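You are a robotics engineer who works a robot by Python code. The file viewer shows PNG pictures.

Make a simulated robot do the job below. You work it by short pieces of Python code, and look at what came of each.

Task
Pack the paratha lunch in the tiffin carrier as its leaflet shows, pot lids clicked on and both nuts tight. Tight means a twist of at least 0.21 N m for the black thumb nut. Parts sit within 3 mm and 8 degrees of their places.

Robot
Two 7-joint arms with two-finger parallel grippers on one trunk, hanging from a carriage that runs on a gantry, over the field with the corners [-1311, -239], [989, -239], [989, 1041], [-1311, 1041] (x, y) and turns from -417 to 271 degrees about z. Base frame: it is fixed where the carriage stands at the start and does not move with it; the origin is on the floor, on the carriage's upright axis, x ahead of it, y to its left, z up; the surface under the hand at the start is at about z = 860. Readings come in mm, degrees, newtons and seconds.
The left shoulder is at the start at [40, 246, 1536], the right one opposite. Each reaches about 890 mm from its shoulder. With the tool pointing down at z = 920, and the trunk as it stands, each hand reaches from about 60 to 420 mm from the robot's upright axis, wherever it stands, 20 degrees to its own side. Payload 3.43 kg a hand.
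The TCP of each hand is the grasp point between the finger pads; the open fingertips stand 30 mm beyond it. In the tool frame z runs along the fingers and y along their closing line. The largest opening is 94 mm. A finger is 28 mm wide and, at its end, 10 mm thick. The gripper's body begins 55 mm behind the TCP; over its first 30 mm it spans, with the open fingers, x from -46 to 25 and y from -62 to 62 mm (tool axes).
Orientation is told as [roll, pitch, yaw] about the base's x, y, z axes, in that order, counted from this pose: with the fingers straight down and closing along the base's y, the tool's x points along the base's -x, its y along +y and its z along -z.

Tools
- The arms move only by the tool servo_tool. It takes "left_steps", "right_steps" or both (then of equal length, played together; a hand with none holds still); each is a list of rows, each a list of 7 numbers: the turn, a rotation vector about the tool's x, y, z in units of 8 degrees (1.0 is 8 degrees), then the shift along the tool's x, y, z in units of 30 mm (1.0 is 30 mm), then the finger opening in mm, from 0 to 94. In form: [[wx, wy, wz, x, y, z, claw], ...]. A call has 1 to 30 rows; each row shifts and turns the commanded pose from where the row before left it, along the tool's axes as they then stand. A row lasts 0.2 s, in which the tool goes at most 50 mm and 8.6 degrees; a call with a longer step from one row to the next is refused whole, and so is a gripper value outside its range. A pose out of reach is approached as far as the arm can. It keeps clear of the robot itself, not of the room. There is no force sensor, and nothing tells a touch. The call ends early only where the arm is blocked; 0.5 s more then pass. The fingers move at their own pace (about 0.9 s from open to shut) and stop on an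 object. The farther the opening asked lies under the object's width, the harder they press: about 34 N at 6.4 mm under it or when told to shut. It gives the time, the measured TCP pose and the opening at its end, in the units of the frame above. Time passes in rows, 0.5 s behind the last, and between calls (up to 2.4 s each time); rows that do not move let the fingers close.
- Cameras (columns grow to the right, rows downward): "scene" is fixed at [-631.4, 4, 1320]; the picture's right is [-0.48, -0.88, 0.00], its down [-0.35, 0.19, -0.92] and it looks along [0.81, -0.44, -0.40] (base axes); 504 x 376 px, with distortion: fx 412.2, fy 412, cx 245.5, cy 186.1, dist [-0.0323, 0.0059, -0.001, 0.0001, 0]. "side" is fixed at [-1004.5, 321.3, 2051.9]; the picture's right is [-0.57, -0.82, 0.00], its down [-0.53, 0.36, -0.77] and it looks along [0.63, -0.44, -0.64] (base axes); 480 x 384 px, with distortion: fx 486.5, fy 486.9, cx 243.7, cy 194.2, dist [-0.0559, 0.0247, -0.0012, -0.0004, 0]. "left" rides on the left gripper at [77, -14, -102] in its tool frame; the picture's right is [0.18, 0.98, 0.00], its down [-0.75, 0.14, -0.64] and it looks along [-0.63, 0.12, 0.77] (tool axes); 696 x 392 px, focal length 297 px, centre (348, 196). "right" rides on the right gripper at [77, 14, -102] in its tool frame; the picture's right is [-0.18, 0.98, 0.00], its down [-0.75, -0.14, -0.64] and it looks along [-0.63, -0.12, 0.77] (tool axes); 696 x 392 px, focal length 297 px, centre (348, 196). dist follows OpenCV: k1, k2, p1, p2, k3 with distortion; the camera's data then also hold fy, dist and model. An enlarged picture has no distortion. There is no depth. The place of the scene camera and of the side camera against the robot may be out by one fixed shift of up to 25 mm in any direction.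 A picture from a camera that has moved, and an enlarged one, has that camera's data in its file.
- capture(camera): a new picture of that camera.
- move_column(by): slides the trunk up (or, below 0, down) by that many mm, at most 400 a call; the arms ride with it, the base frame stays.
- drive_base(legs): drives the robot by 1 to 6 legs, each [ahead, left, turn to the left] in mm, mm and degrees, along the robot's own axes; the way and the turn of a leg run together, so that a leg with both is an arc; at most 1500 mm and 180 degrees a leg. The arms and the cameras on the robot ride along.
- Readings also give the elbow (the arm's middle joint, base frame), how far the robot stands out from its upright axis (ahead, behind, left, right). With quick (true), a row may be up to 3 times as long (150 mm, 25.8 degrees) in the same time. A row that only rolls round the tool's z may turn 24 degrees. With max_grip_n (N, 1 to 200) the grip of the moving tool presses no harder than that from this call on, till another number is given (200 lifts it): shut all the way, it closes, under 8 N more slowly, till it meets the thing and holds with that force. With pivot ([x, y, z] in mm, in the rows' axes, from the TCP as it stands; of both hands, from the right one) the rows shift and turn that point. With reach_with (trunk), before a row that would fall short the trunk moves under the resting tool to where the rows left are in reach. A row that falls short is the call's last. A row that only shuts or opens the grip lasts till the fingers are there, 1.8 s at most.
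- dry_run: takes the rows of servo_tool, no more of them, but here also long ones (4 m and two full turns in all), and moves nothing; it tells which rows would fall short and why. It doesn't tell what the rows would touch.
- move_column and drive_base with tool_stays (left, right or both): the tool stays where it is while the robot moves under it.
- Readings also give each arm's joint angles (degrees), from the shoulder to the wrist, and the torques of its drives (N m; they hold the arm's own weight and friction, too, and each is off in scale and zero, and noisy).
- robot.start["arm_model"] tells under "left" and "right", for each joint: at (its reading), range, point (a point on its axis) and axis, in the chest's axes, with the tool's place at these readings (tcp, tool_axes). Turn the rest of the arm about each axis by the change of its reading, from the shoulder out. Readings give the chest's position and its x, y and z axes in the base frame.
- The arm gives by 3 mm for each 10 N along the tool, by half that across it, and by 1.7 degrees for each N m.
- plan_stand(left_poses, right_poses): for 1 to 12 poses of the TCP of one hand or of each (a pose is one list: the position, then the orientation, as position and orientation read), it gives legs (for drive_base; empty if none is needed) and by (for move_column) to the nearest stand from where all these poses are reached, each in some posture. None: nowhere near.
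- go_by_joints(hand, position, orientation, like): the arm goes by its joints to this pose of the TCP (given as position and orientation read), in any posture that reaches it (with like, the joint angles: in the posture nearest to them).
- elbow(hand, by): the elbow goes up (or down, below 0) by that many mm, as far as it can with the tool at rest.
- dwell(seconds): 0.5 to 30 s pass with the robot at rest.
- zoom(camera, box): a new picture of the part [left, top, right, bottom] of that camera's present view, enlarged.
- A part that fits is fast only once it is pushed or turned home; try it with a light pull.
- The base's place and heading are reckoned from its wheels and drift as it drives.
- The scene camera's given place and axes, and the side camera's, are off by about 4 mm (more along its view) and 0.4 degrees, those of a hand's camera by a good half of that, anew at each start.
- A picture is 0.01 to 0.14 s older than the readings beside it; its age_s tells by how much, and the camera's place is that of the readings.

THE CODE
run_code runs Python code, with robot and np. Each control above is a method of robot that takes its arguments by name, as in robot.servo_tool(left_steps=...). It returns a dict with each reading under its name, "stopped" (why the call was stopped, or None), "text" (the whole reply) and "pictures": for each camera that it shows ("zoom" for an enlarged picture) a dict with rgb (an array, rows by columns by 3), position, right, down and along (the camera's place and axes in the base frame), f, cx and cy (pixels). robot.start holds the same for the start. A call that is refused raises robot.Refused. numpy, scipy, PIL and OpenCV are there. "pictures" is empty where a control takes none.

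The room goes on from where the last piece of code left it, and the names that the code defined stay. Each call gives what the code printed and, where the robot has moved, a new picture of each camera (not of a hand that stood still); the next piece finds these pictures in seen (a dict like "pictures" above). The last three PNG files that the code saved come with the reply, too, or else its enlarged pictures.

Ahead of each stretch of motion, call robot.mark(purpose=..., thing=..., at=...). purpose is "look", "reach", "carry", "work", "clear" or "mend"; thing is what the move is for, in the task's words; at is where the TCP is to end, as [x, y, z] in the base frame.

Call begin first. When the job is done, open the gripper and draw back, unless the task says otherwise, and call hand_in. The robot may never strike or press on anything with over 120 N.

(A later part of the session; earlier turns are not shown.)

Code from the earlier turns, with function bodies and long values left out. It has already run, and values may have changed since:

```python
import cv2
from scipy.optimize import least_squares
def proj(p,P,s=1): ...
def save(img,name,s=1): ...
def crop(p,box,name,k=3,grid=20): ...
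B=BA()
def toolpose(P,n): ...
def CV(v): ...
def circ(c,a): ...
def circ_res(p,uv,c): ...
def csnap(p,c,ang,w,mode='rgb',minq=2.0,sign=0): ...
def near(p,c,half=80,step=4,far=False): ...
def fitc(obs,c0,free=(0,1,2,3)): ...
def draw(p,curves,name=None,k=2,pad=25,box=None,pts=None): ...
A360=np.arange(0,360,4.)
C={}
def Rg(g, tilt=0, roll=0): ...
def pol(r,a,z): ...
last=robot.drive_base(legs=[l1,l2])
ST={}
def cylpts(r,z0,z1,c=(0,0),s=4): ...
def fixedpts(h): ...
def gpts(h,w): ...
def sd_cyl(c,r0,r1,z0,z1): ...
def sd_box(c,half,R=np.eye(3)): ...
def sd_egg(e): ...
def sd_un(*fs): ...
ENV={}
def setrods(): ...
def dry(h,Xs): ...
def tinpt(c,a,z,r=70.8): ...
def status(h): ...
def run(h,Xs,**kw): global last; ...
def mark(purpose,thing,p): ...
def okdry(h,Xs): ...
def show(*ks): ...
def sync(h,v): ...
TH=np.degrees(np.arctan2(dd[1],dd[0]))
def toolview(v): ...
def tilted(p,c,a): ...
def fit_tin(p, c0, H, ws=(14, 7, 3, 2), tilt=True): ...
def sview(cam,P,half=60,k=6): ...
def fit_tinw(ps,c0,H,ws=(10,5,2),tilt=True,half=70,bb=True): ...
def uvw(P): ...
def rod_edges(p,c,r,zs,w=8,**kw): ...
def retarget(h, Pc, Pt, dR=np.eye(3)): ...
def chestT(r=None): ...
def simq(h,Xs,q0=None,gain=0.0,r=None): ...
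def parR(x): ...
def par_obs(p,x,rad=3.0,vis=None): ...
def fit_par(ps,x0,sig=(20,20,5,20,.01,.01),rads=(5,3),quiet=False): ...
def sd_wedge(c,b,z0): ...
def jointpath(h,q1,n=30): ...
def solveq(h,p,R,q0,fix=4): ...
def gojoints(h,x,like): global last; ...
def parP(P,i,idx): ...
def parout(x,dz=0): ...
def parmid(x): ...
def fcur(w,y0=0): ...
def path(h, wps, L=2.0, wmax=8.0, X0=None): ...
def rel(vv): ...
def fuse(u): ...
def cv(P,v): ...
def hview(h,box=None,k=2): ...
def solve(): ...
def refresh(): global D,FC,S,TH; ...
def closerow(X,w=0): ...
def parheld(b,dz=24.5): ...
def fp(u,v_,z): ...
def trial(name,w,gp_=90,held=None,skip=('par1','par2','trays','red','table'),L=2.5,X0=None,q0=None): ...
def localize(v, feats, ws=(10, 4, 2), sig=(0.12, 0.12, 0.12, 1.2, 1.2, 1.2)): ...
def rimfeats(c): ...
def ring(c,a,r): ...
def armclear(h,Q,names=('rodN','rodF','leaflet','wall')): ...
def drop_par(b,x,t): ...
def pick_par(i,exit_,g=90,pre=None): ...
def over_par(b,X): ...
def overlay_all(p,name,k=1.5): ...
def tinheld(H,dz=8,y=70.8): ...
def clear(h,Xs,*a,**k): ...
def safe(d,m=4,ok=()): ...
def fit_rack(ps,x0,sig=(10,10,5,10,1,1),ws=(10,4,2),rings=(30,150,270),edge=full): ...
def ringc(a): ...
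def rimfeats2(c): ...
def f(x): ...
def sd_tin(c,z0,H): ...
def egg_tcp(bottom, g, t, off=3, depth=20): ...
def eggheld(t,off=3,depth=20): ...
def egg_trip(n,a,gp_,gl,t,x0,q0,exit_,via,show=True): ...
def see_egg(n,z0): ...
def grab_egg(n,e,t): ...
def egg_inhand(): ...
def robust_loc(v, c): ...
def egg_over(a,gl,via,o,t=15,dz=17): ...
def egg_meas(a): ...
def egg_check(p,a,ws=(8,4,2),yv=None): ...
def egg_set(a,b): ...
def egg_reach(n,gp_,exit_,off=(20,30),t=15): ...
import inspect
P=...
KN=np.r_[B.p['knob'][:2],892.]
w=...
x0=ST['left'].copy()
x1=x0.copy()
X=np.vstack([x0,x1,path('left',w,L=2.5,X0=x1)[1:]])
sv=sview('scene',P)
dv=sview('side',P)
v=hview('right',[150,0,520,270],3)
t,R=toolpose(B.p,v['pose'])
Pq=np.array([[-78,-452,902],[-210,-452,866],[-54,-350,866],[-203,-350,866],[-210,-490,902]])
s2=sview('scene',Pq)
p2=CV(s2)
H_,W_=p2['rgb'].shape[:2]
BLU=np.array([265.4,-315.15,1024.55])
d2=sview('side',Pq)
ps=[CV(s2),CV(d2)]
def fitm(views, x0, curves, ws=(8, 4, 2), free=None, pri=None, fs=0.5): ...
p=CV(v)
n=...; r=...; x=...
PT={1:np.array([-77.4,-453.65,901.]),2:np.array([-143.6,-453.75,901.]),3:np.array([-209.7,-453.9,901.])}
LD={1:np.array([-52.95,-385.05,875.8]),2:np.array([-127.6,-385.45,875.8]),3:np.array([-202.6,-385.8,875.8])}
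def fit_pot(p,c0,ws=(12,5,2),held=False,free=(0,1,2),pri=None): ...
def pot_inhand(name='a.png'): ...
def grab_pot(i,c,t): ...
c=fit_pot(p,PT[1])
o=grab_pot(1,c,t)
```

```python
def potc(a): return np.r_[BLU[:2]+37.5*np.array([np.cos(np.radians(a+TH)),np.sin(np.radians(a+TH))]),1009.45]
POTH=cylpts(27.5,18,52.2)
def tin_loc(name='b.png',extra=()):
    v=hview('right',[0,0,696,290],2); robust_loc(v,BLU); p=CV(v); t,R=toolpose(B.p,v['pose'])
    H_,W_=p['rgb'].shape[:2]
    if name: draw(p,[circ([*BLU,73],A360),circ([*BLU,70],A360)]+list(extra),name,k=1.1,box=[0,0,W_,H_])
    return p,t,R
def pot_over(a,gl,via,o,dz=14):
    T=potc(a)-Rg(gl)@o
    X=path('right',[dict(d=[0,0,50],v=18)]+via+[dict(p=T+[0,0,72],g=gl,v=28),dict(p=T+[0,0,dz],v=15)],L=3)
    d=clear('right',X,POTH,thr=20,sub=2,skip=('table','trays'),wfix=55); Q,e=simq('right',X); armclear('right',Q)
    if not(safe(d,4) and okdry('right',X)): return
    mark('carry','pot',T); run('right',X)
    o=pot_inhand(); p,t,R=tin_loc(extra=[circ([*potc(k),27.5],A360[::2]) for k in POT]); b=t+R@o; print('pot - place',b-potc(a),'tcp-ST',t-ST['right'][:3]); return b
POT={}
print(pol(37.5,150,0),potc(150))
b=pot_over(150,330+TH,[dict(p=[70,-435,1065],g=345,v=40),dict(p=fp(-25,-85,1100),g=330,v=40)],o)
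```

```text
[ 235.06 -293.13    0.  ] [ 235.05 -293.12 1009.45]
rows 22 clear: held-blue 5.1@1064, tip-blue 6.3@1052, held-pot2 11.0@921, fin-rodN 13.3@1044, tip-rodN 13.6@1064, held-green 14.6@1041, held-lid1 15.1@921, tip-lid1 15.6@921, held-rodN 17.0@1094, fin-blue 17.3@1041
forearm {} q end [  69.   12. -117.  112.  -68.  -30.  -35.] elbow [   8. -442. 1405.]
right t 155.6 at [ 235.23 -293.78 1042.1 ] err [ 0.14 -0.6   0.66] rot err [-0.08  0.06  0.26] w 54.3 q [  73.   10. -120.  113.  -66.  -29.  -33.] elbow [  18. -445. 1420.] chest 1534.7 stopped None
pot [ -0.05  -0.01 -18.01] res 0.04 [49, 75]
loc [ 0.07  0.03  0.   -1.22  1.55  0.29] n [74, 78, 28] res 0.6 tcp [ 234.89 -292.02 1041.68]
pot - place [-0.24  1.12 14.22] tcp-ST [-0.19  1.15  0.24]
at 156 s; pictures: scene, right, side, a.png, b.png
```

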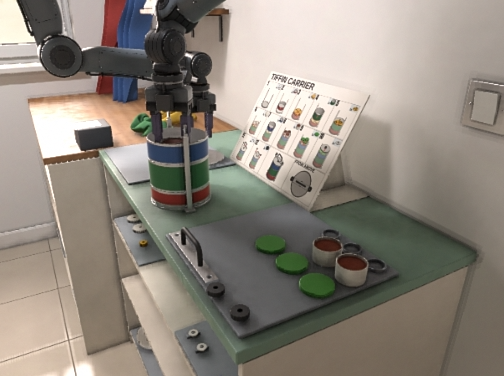

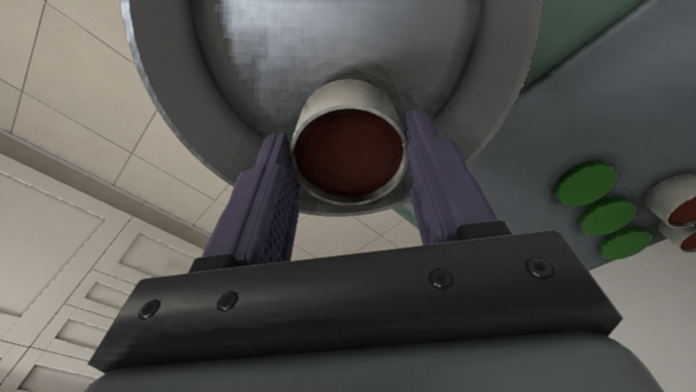

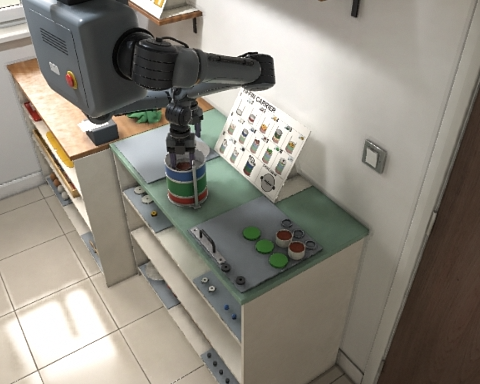

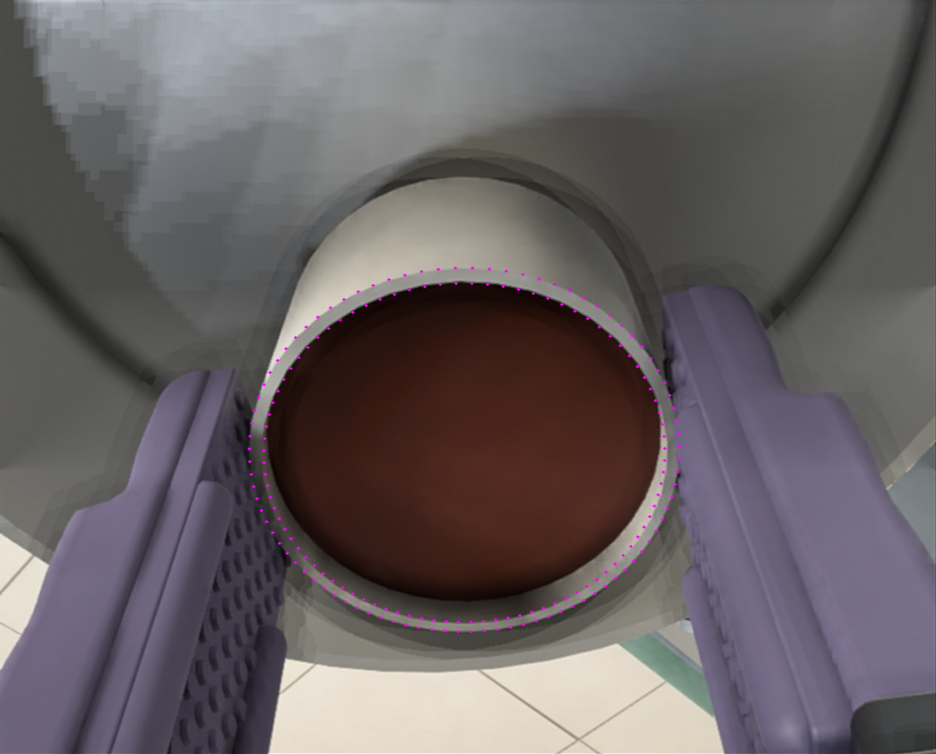

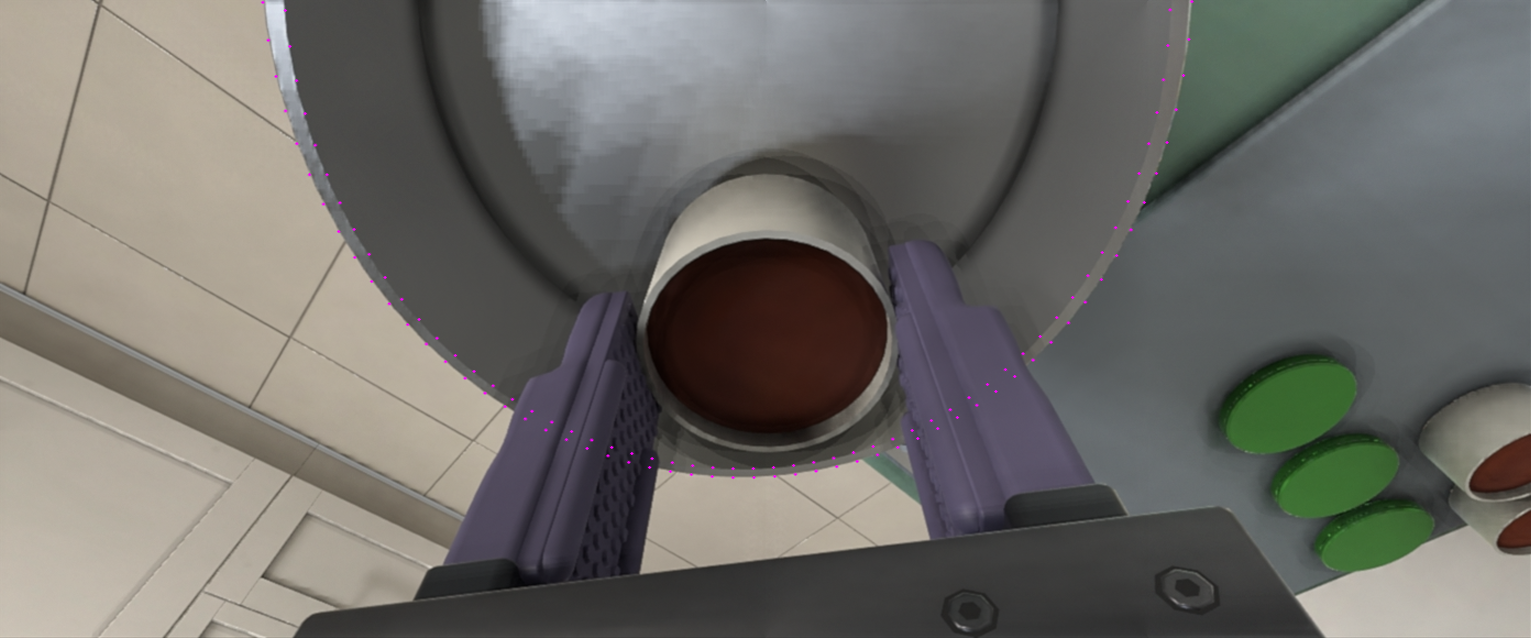

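```python
from scipy.spatial import ConvexHull
def gmask(p,t,R,w,heldpts=None,grow=8):
    H_,W_=p['rgb'].shape[:2]; m=np.zeros((H_,W_),np.uint8); G=gpts('right',w)
    parts=[G['tip'][G['tip'][:,1]>0],G['tip'][G['tip'][:,1]<0],G['fin'][G['fin'][:,1]>0],G['fin'][G['fin'][:,1]<0],boxpts3]+([] if heldpts is None else [heldpts])
    for P_ in parts:
        uv=proj(p,P_@R.T+t); cv2.fillConvexPoly(m,cv2.convexHull(uv.astype(np.float32)).astype(np.int32),255)
    return cv2.dilate(m,np.ones((2*grow+1,2*grow+1),np.uint8))>0
boxpts3=np.array([[x,y,z] for x in(-25,25) for y in(-48,48) for z in(-55,-75)],float)
def visang(c,mask,step=1.5):
    def af(p,c):
        a=np.arange(0,360,step); uv=proj(p,circ(c,a)); H_,W_=mask.shape; ok=(uv[:,0]>5)&(uv[:,0]<W_-5)&(uv[:,1]>5)&(uv[:,1]<H_-5); ok[ok]=~mask[uv[ok,1].astype(int),uv[ok,0].astype(int)]; return a[ok]
    return af
def tin_loc(name='b.png',extra=(),held=None,w=None,box=[0,0,696,290]):
    v=hview('right',box,2); robust_loc(v,BLU); p=CV(v); t,R=toolpose(B.p,v['pose'])
    m=gmask(p,t,R,last['right_opening'] if w is None else w,held); c=np.r_[BLU,73.]; ci=np.r_[BLU,70.05]
    localize(v,[(c,visang(c,m),dict(minq=4))],ws=(5,3,2)); p=CV(v); t,R=toolpose(B.p,v['pose'])
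    H_,W_=p['rgb'].shape[:2]
    if name: draw(p,[circ(c,visang(c,m)(p,c)),circ(ci,visang(ci,m)(p,ci))]+list(extra),name,k=1.1,box=[0,0,W_,H_])
    tin_loc.v=v; return p,t,R
print([k for k in last if k.startswith('right')])
p,t,R=tin_loc(held=POTH,w=55); b=t+R@o; print(b-potc(150))
# cross-check by the fixed cameras
Pq=np.vstack([circ([*BLU,75],A360),circ([*BLU[:2],990,75],A360),[[*BLU[:2],1060]]]); sv=sview('scene',Pq); dv=sview('side',Pq)
ims=[]
for v_ in(sv,dv):
    q=CV(v_); H_,W_=q['rgb'].shape[:2]; im=draw(q,[circ([*b,27.5],A360[::2]),circ([*BLU,73],A360)],None,k=1.6,box=[0,0,W_,H_]); ims.append(im)
save(ims[0],'a.png'); save(ims[1],'c.png')
```

```text
['right_position', 'right_orientation', 'right_width', 'right_joint angles', 'right_joint torques', 'right_elbow', "right joints allow a turn about the tool's z of"]
loc [ 0.07  0.04  0.   -1.23  1.56  0.29] n [74, 78, 29] res 0.61 tcp [ 234.89 -292.02 1041.68]
loc [ 0.    0.04  0.   -1.2   1.66  0.54] n [106] res 0.18 tcp [ 234.92 -291.92 1041.93]
[-0.21  1.23 14.49]
at 156 s; pictures: b.png, a.png, c.png
```

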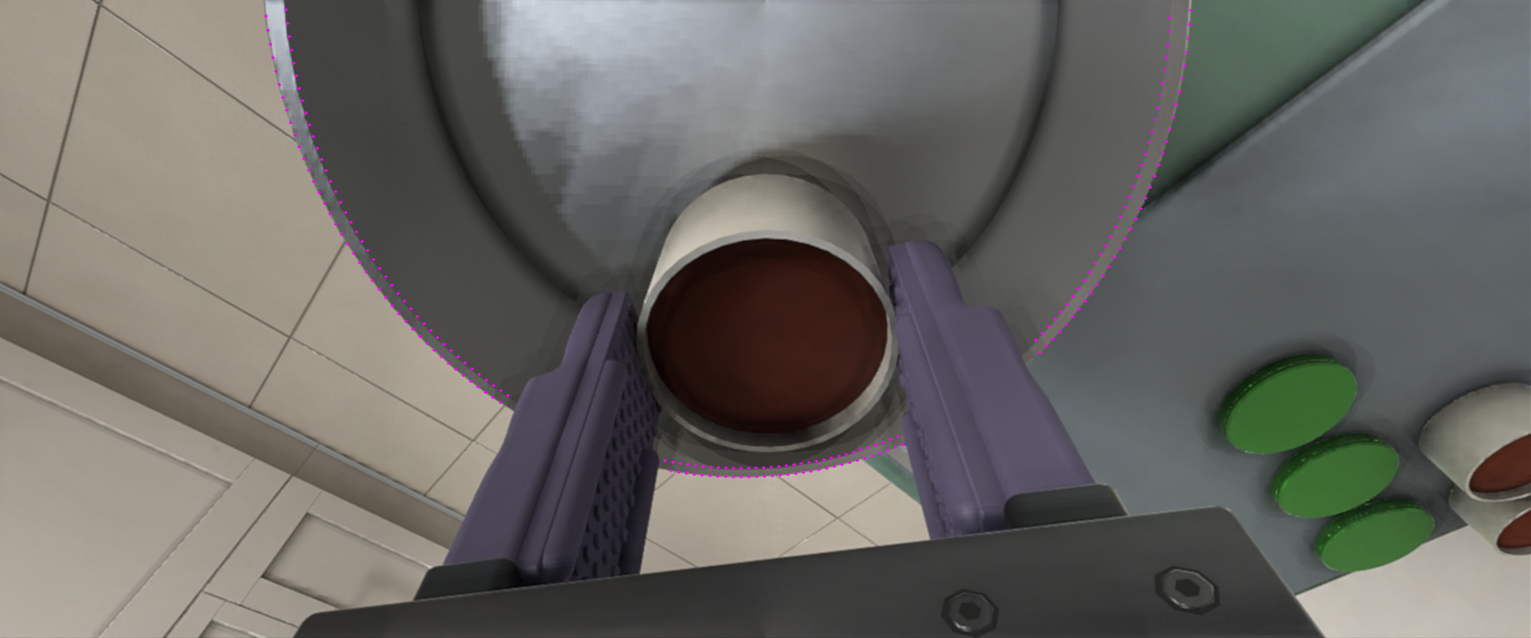

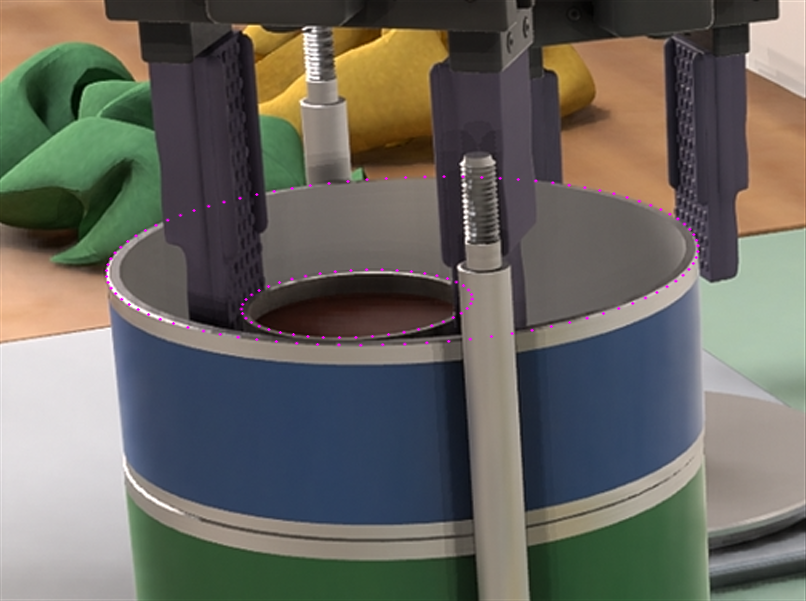

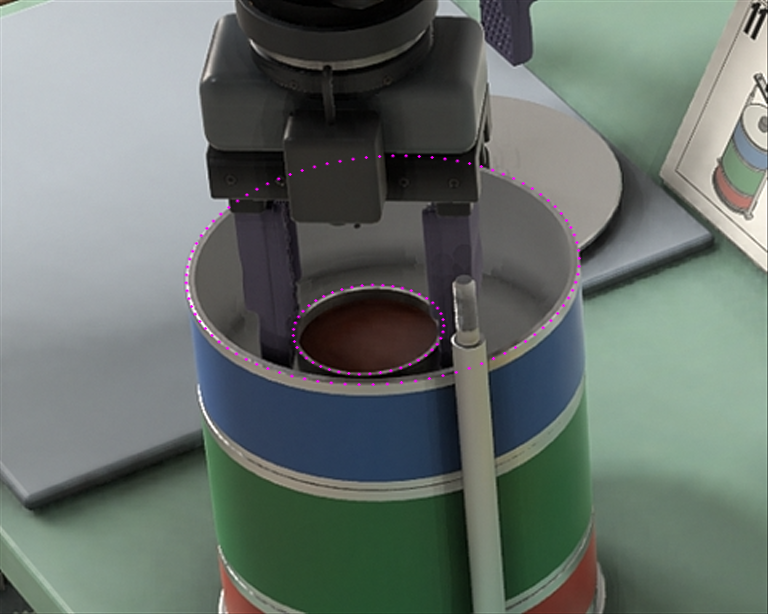

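```python
def pot_set(a,b,over=.6):
    d=potc(a)-b-[0,0,over]
    X=path('right',[dict(d=[d[0],d[1],d[2]+5],v=8),dict(d=[0,0,-5],v=4)],L=1.5); run('right',closerow(X,62))
    p,t,R=tin_loc(None,held=POTH,w=63); ST['right'][:3]+=.5*(t-ST['right'][:3])
    POT[a]=fit_pot(p,t-[0,0,18],ws=(8,4,2),held=True); ENV['pot@%d'%a]=sd_cyl(POT[a],0,27.5,975,POT[a][2]); print('pot',a,'off',POT[a]-potc(a),'in tool',R.T@(POT[a]-t))
    H_,W_=p['rgb'].shape[:2]; draw(p,[circ([*BLU,73],A360)]+[circ([*potc(k),27.5],A360) for k in POT],'b.png',k=1.1,box=[0,0,W_,H_])
pot_set(150,b)
```

```text
right t 156.9 at [ 235.53 -293.28 1026.4 ] err [0.24 1.12 0.05] rot err [0.   0.   0.26] w 61.9 q [  71.   10. -121.  111.  -64.  -29.  -35.] elbow [  21. -441. 1407.] chest 1534.6 stopped None
loc [-0.04  0.05  0.   -0.34  0.75 -0.2 ] n [42, 85, 39] res 0.34 tcp [ 234.67 -292.9  1026.56]
loc [-0.05  0.05  0.   -0.34  0.81  0.1 ] n [107] res 0.18 tcp [ 234.67 -292.84 1026.86]
pot [ 234.43 -293.01 1010.  ] res 0.04 [45, 82]
pot 150 off [-0.62  0.11  0.55] in tool [-0.09  0.27 16.86]
at 157 s; pictures: scene, right, side, b.png
```

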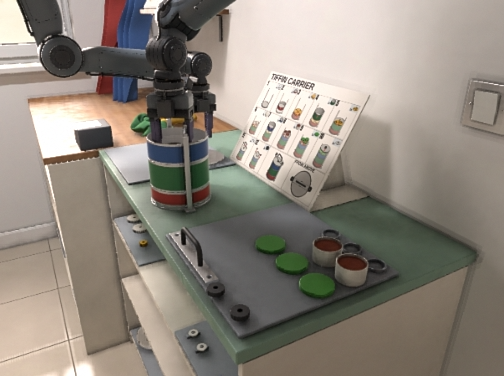

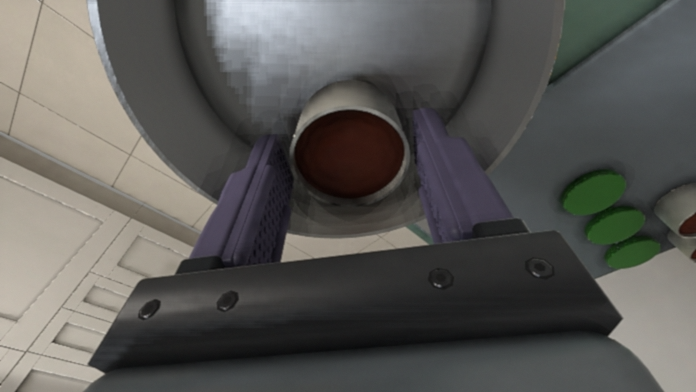

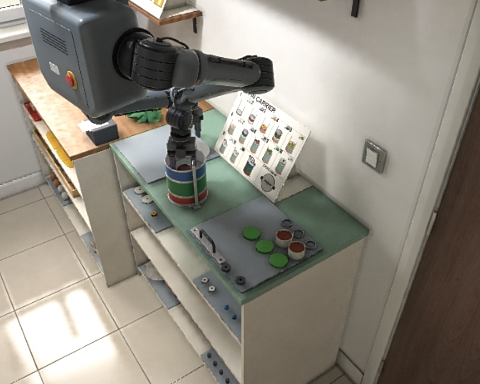

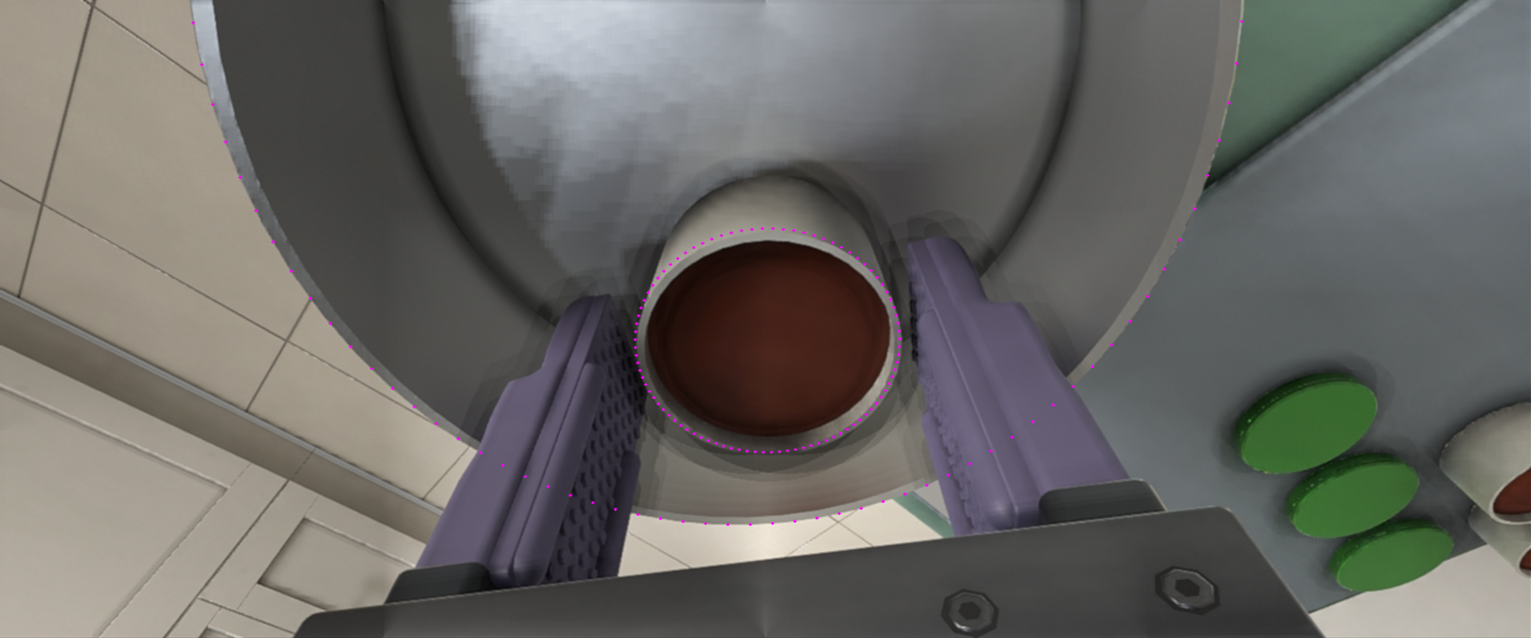

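```python
def potc(a): return np.r_[BLU[:2]+37.5*np.array([np.cos(np.radians(a+TH)),np.sin(np.radians(a+TH))]),1010.]
def pot_reach(i,g,via,up=45):
    w=[dict(d=[0,0,up],v=20)]+via+[dict(p=PT[i]+[25,5,95],g=g),dict(p=PT[i]+[0,0,62],v=25)]
    X=path('right',w,L=2.5); X[6:,6]=70
    d=clear('right',X,thr=15,sub=2); Q,e=simq('right',X); armclear('right',Q)
    if not(safe(d,2) and okdry('right',X)): return
    mark('reach','pot',PT[i]+[0,0,18]); run('right',X)
    v=hview('right',[220,0,480,200],3); p=CV(v); t,R=toolpose(B.p,v['pose']); c=fit_pot(p,PT[i],ws=(16,6,2)); print('off',c-PT[i],'tcp',t-ST['right'][:3])
    H_,W_=p['rgb'].shape[:2]; draw(p,[circ([*c,27.5],A360)],'b.png',k=1,box=[0,0,W_,H_]); return c,t
c,t=pot_reach(2,324,[dict(p=fp(-25,-85,1085)),dict(p=[60,-435,1055])])
```

```text
rows 17 clear: tip-pot@150 3.3@1029, tip-blue 3.8@1051, fin-blue 4.4@1029, tip-rodN 13.5@1031, fin-rodN 13.5@1031, body-rodN 14.0@1029
forearm {} q end [  71.   64. -126.   93.  -36.  -11. -107.] elbow [-264. -334. 1460.]
right t 160.8 at [-142.4 -454.   963.7] err [ 1.2  -0.25  0.7 ] rot err [-0.14 -0.02  0.19] w 70.3 q [  67.   64. -121.   92.  -38.  -11. -109.] elbow [-263. -329. 1456.] chest 1536.2 stopped None
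pot [-143.1  -453.61  901.9 ] res 0.22 [74, 54]
off [0.5  0.14 0.9 ] tcp [ 1.26 -0.89  0.04]
at 161 s; pictures: scene, right, side, b.png
```

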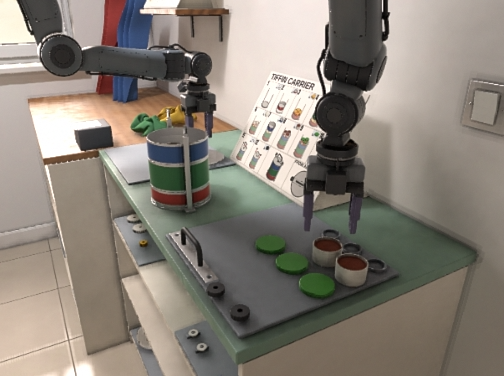

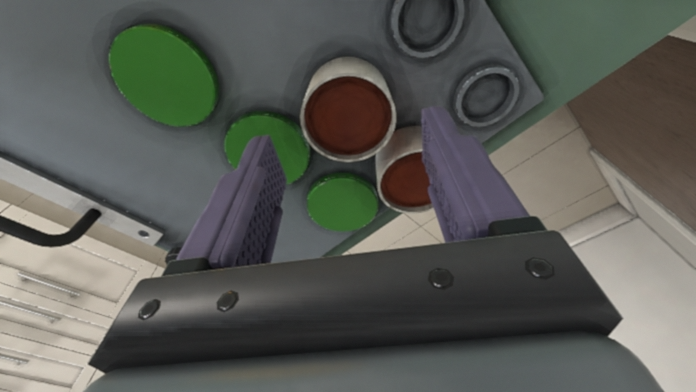

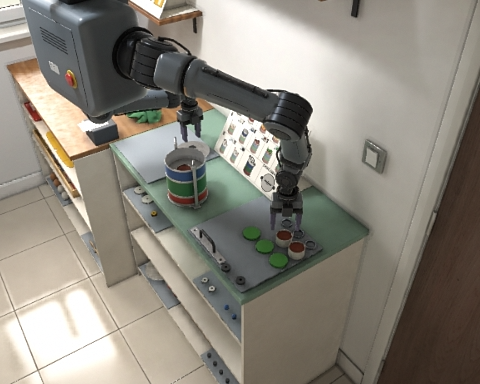

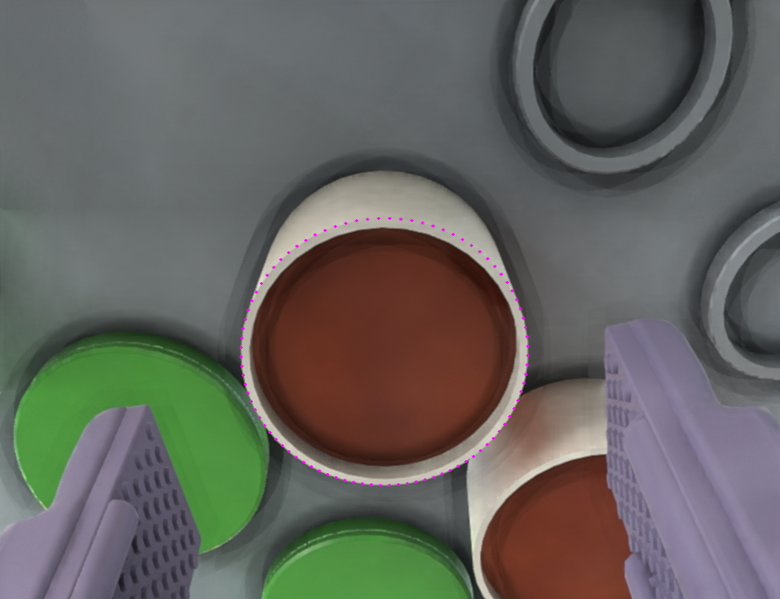

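```python
def pot_over(a,gl,via,o,dz=14):
    T=potc(a)-Rg(gl)@o
    X=path('right',[dict(d=[0,0,50],v=18)]+via+[dict(p=T+[0,0,72],g=gl,v=28),dict(p=T+[0,0,dz],v=15)],L=3)
    d=clear('right',X,POTH,thr=20,sub=2,skip=('table','trays'),wfix=55); Q,e=simq('right',X); armclear('right',Q)
    if not(safe(d,4) and okdry('right',X)): return
    mark('carry','pot',T); run('right',X)
    o=pot_inhand(); p,t,R=tin_loc(extra=[circ([*POT[k],27.5],A360[::2]) for k in POT],held=POTH,w=55); b=t+R@o; print('pot - place',b-potc(a),'tcp-ST',t-ST['right'][:3]); return b
o=grab_pot(2,c,t)
if abs(last['right_width']-54.5)<2 and np.abs(o-[0,0,18]).max()<3:
    b=pot_over(270,270+TH,[dict(p=[60,-430,1060],g=290,v=40),dict(p=fp(-35,-70,1100),g=268,v=40)],o)
```

```text
rows 5 clear: tip-pot2 7.3@919, tip-pot3 11.3@919
right t 163.9 at [-144.7 -454.2  920.5] err [-0.72 -0.96  1.07] rot err [-0.06 -0.08  0.19] w 53.2 q [  61.   59. -122.   84.  -32.   -9. -110.] elbow [-247. -342. 1427.] chest 1536.2 stopped None
pot [  0.75  -0.02 -18.38] res 0.23 [49, 80]
rows 22 clear: held-blue 5.7@1044, tip-blue 6.9@1044, held-pot@150 9.8@1058, held-pot3 10.8@921, tip-pot3 11.3@921, held-lid2 12.3@921, tip-pot@150 14.2@1042, tip-lid2 15.2@921, held-green 15.8@1042, fin-blue 18.4@1042
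forearm {} q end [  70.   12. -111.  103.  -69.  -25.   16.] elbow [  10. -445. 1408.]
right t 168.7 at [ 261.52 -352.38 1042.8 ] err [-0.07 -0.68  0.42] rot err [-0.08  0.21  0.26] w 53.2 q [  72.   11. -114.  103.  -67.  -23.   17.] elbow [  19. -447. 1422.] chest 1536.1 stopped None
pot [ -0.84   0.22 -22.14] res 0.39 [49, 65]
loc [ 0.03  0.09 -0.    0.82  0.92  0.76] n [43, 55, 59] res 0.44 tcp [ 262.07 -351.09 1043.05]
loc [ 0.04  0.03 -0.    0.65  0.5   0.49] n [86] res 0.26 tcp [ 261.9  -351.51 1042.78]
pot - place [ 0.59  1.72 10.63] tcp-ST [0.31 0.19 0.4 ]
at 169 s; pictures: scene, right, side, a.png, b.png
```

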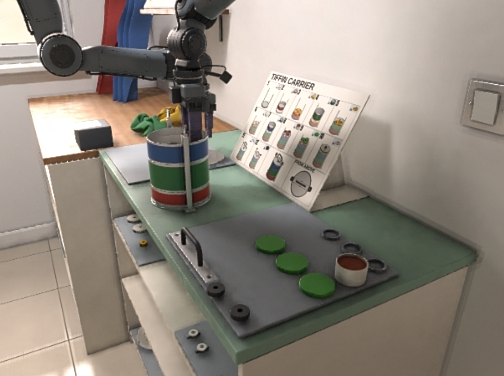

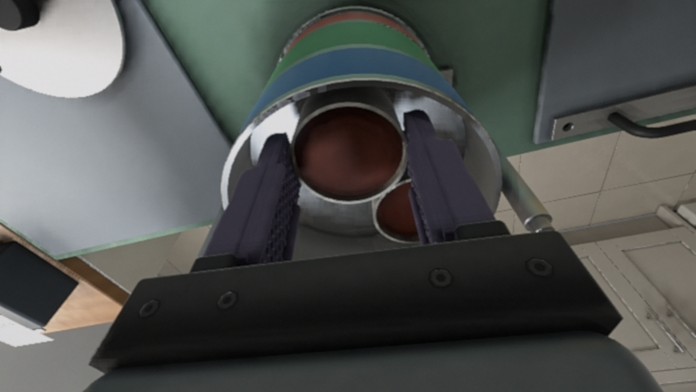

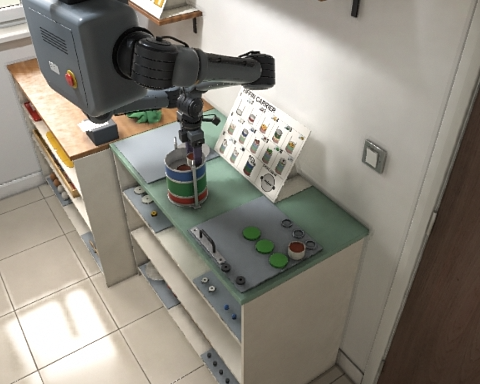

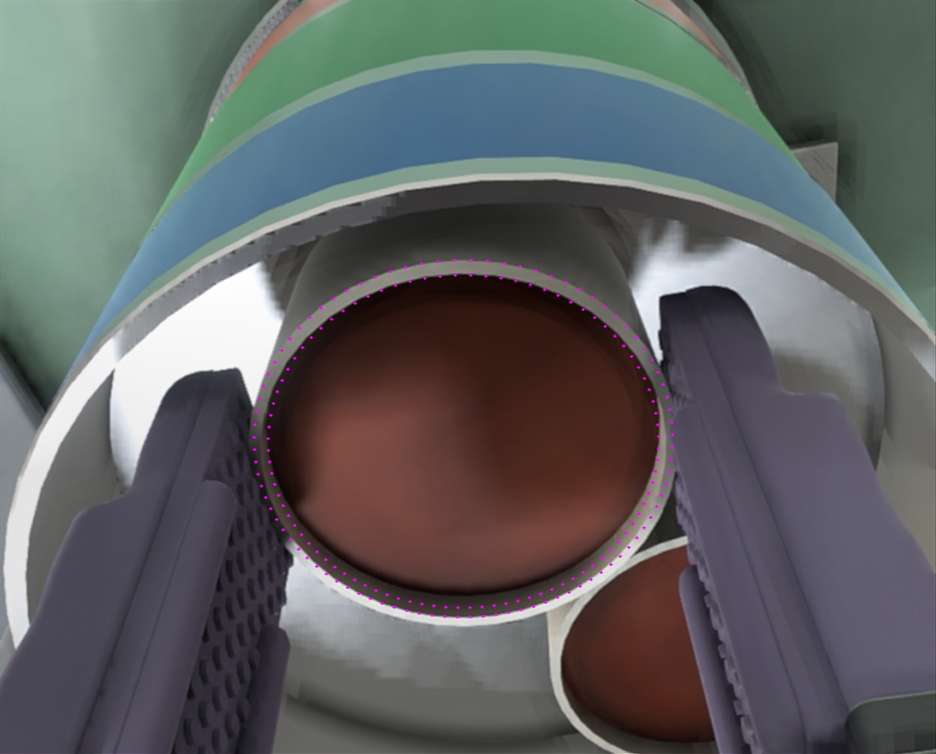

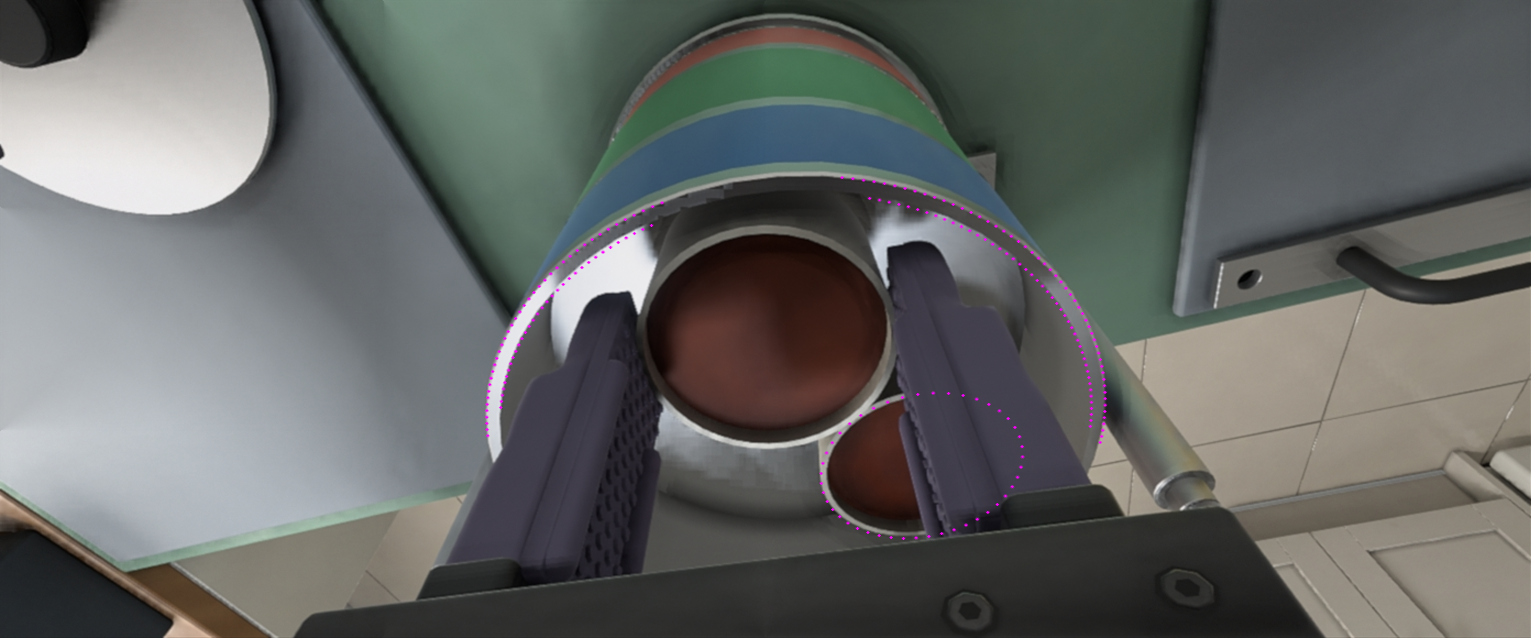

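```python
def pot_inhand(name='a.png',o0=None):
    v=hview('right',[220,30,480,240],3); q=toolview(v); o=fit_pot(q,np.array([0,0,-18.]) if o0 is None else o0*[1,-1,-1],held=True,ws=(12,5,2) if o0 is None else (3,2)); H_,W_=q['rgb'].shape[:2]
    if name: draw(q,[circ([*o,27.5],A360),circ([*o,25.68],A360)],name,k=1.2,box=[0,0,W_,H_])
    return o*[1,-1,-1]
o2=pot_inhand(o0=o); p,t,R=tin_loc(None,held=POTH,w=55); b=t+R@o2; print(o,o2,b-potc(270))
```

```text
pot [  0.73  -0.04 -18.36] res 0.23 [46, 78]
loc [ 0.03  0.1  -0.    0.82  0.92  0.76] n [43, 54, 61] res 0.44 tcp [ 262.08 -351.1  1043.05]
loc [ 0.04  0.03 -0.    0.65  0.5   0.49] n [87] res 0.24 tcp [ 261.91 -351.51 1042.78]
[ 0.75  0.02 18.38] [ 0.73  0.04 18.36] [ 0.2   0.19 14.41]
at 169 s; pictures: a.png
```

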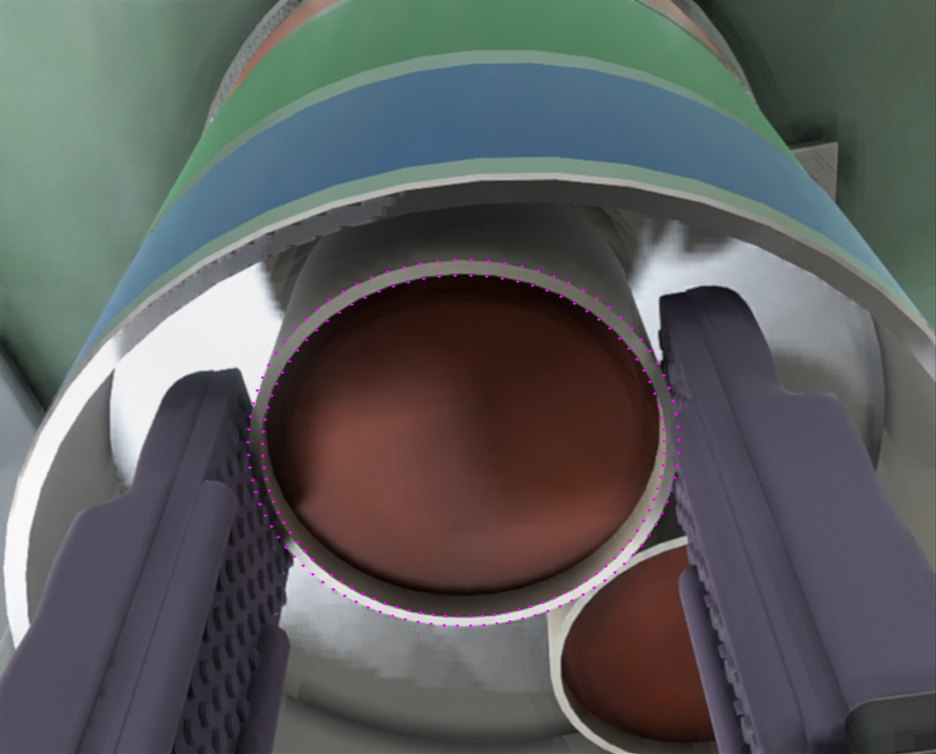

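```python
def pot_set(a,b,o,over=.3):
    d=potc(a)-b-[0,0,over]
    X=path('right',[dict(d=[d[0],d[1],d[2]+5],v=8),dict(d=[0,0,-5],v=4)],L=1.5); run('right',closerow(X,62))
    p,t,R=tin_loc(None,held=POTH,w=63); ST['right'][:3]+=.5*(t-ST['right'][:3])
    POT[a]=fit_pot(p,t+R@o+[0,0,over],ws=(3.5,2.5,2),held=True); ENV['pot@%d'%a]=sd_cyl(POT[a],0,27.5,975,POT[a][2]); print('pot',a,'off',POT[a]-potc(a),'in tool',R.T@(POT[a]-t))
    H_,W_=p['rgb'].shape[:2]; draw(p,[circ([*BLU,73],A360)]+[circ([*POT[k],27.5],A360) for k in POT],'b.png',k=1.1,box=[0,0,W_,H_])
pot_set(270,b,o2)
```

```text
right t 170.2 at [ 262.62 -352.08 1028.7 ] err [ 1.22 -0.19  1.04] rot err [-0.18  0.22  0.06] w 62.4 q [  71.   10. -115.  101.  -65.  -24.   15.] elbow [  17. -445. 1412.] chest 1536.0 stopped None
loc [ 0.09  0.11  0.   -0.2   1.02 -0.03] n [31, 39, 45] res 0.61 tcp [ 261.92 -351.1  1027.78]
loc [-0.01  0.05  0.   -0.37  0.57 -0.32] n [69] res 0.39 tcp [ 261.75 -351.56 1027.5 ]
pot [ 261.58 -352.54 1009.68] res 0.01 [47, 87]
pot 270 off [ 0.08 -0.09 -0.32] in tool [ 0.96  0.   17.82]
at 170 s; pictures: scene, right, side, b.png
```

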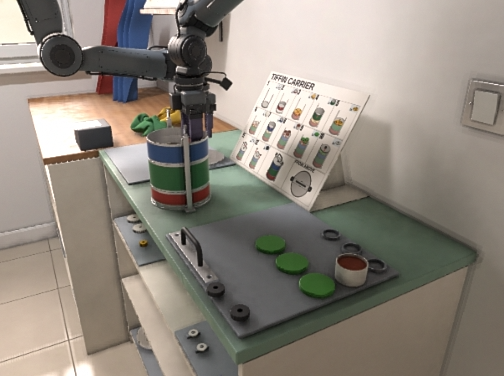

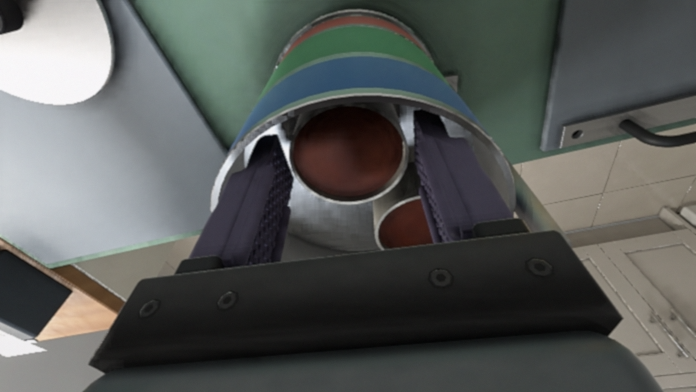

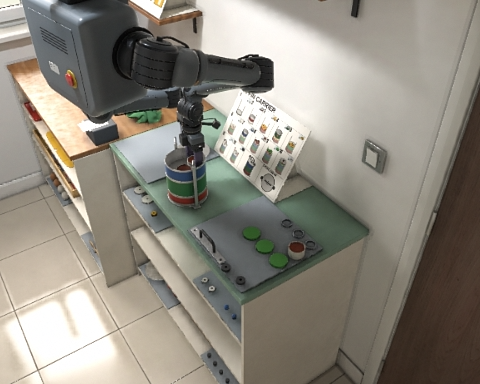

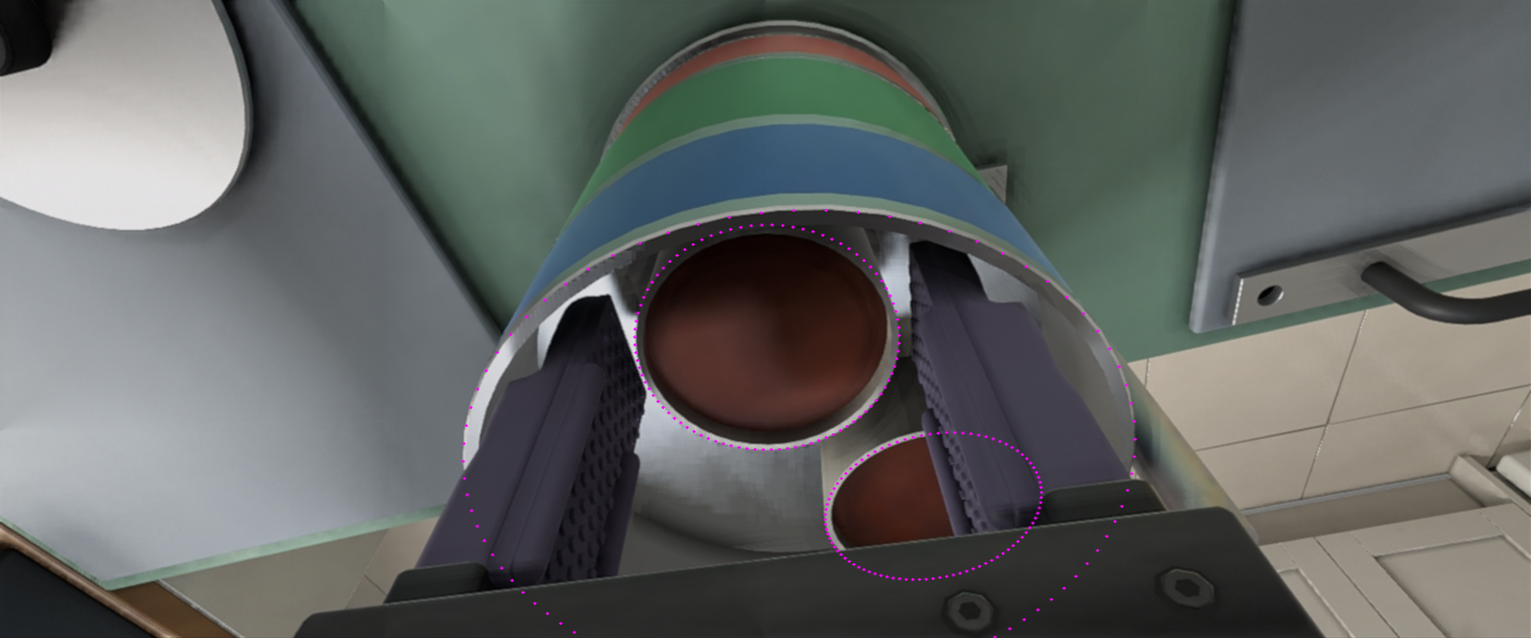

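```python
c,t=pot_reach(3,230,[dict(p=fp(-35,-75,1085),g=260),dict(p=[50,-430,1055],g=245)])
```

```text
rows 17 clear: tip-blue 2.1@1053, tip-pot@270 3.4@1032, fin-blue 5.6@1030, tip-pot@150 14.1@1030
forearm {} q end [  67.   69. -123.   87.  -35.   -5.  -23.] elbow [-283. -308. 1464.]
right t 174.1 at [-209.8  -453.59  964.9 ] err [-0.1   0.31  1.9 ] rot err [ 0.01 -0.14 -0.11] w 70.4 q [  67.   69. -123.   87.  -35.   -5.  -22.] elbow [-282. -308. 1464.] chest 1536.9 stopped None
pot [-210.16 -452.83  902.21] res 0.13 [74, 54]
off [-0.46  1.07  1.21] tcp [0.24 0.64 1.57]
at 174 s; pictures: scene, right, side, b.png
```

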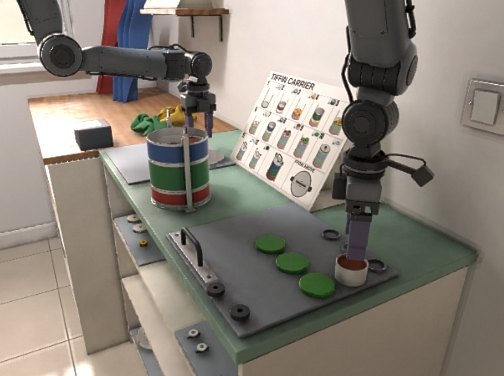

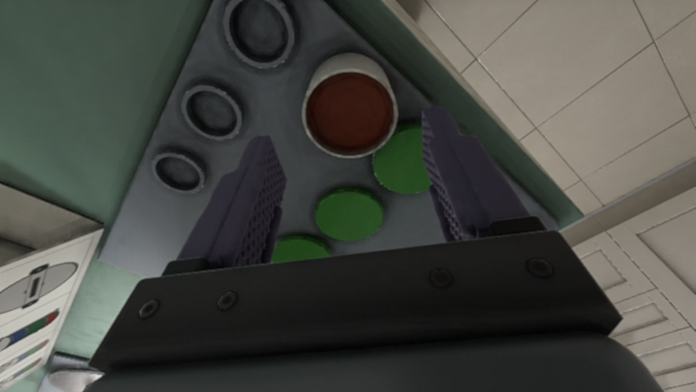

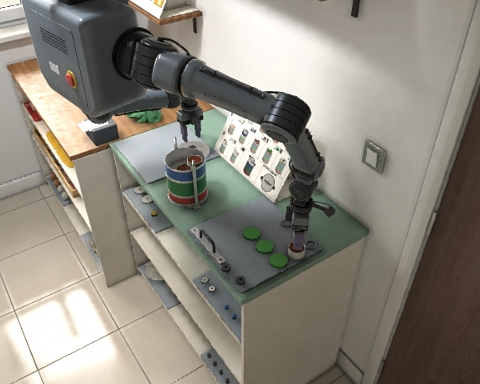

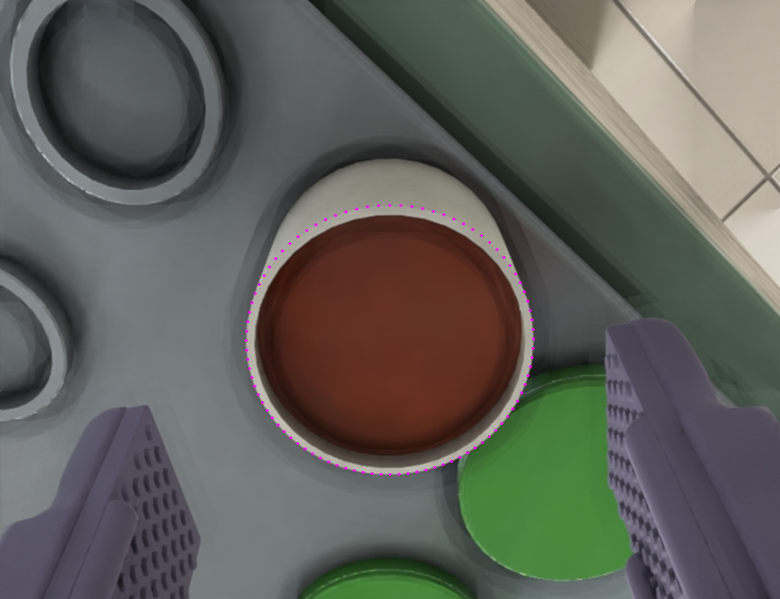

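```python
def pot_over(a,gl,via,o,dz=14):
    T=potc(a)-Rg(gl)@o
    X=path('right',[dict(d=[0,0,50],v=18)]+via+[dict(p=T+[0,0,72],g=gl,v=28),dict(p=T+[0,0,dz],v=15)],L=3)
    d=clear('right',X,POTH,thr=20,sub=2,skip=('table','trays'),wfix=55); Q,e=simq('right',X); armclear('right',Q)
    if not(safe(d,4) and okdry('right',X)): return
    mark('carry','pot',T); run('right',X)
    o=pot_inhand(o0=o); p,t,R=tin_loc(extra=[circ([*POT[k],27.5],A360[::2]) for k in POT],held=POTH,w=55); b=t+R@o; print('pot - place',b-potc(a),'tcp-ST',t-ST['right'][:3]); return b
o=grab_pot(3,c,t)
if abs(last['right_width']-54.5)<2 and np.abs(o-[0,0,18]).max()<3:
    b=pot_over(30,210+TH,[dict(p=[50,-435,1060],g=215,v=40),dict(p=fp(-10,-70,1102),g=207,v=40)],o)
```

```text
rows 5 clear: tip-pot3 7.1@919
right t 177.2 at [-210.4  -454.09  920.6 ] err [-0.35 -0.4   1.78] rot err [ 0.09 -0.21 -0.11] w 53.5 q [  61.   63. -123.   78.  -30.   -3.  -22.] elbow [-263. -323. 1435.] chest 1536.9 stopped None
pot [ -0.29  -0.03 -18.24] res 0.22 [49, 75]
rows 26 clear: held-blue 5.3@1044, tip-blue 6.5@1052, held-pot@270 9.7@1058, held-pot@150 10.4@1044, held-lid3 10.8@920, fin-rodF 13.6@1044, tip-rodF 13.8@1044, tip-pot@270 14.7@1042, tip-pot@150 15.2@1042, held-green 15.8@1042, fin-blue 18.2@1042, held-rodF 19.4@1064, tip-lid3 19.4@920
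forearm {} q end [  70.    2. -115.  103.  -69.  -25.   86.] elbow [  68. -436. 1409.]
right t 182.7 at [ 298.03 -299.19 1043.1 ] err [-1.37  0.84  0.86] rot err [ 0.04 -0.09 -0.14] w 53.5 q [  73.    1. -118.  104.  -66.  -23.   88.] elbow [  80. -439. 1425.] chest 1534.9 stopped None
pot [ -0.23  -0.03 -18.02] res 0.25 [49, 94]
loc [ 0.06 -0.05 -0.01  0.39  1.91 -0.25] n [60, 80, 59] res 0.43 tcp [ 298.73 -298.19 1042.5 ]
loc [ 0.07  0.01 -0.01  0.47  1.77 -0.13] n [107] res 0.17 tcp [ 298.8  -298.34 1042.63]
pot - place [-0.63  1.69 14.6 ] tcp-ST [-0.6   1.69  0.38]
at 183 s; pictures: scene, right, side, a.png, b.png
```

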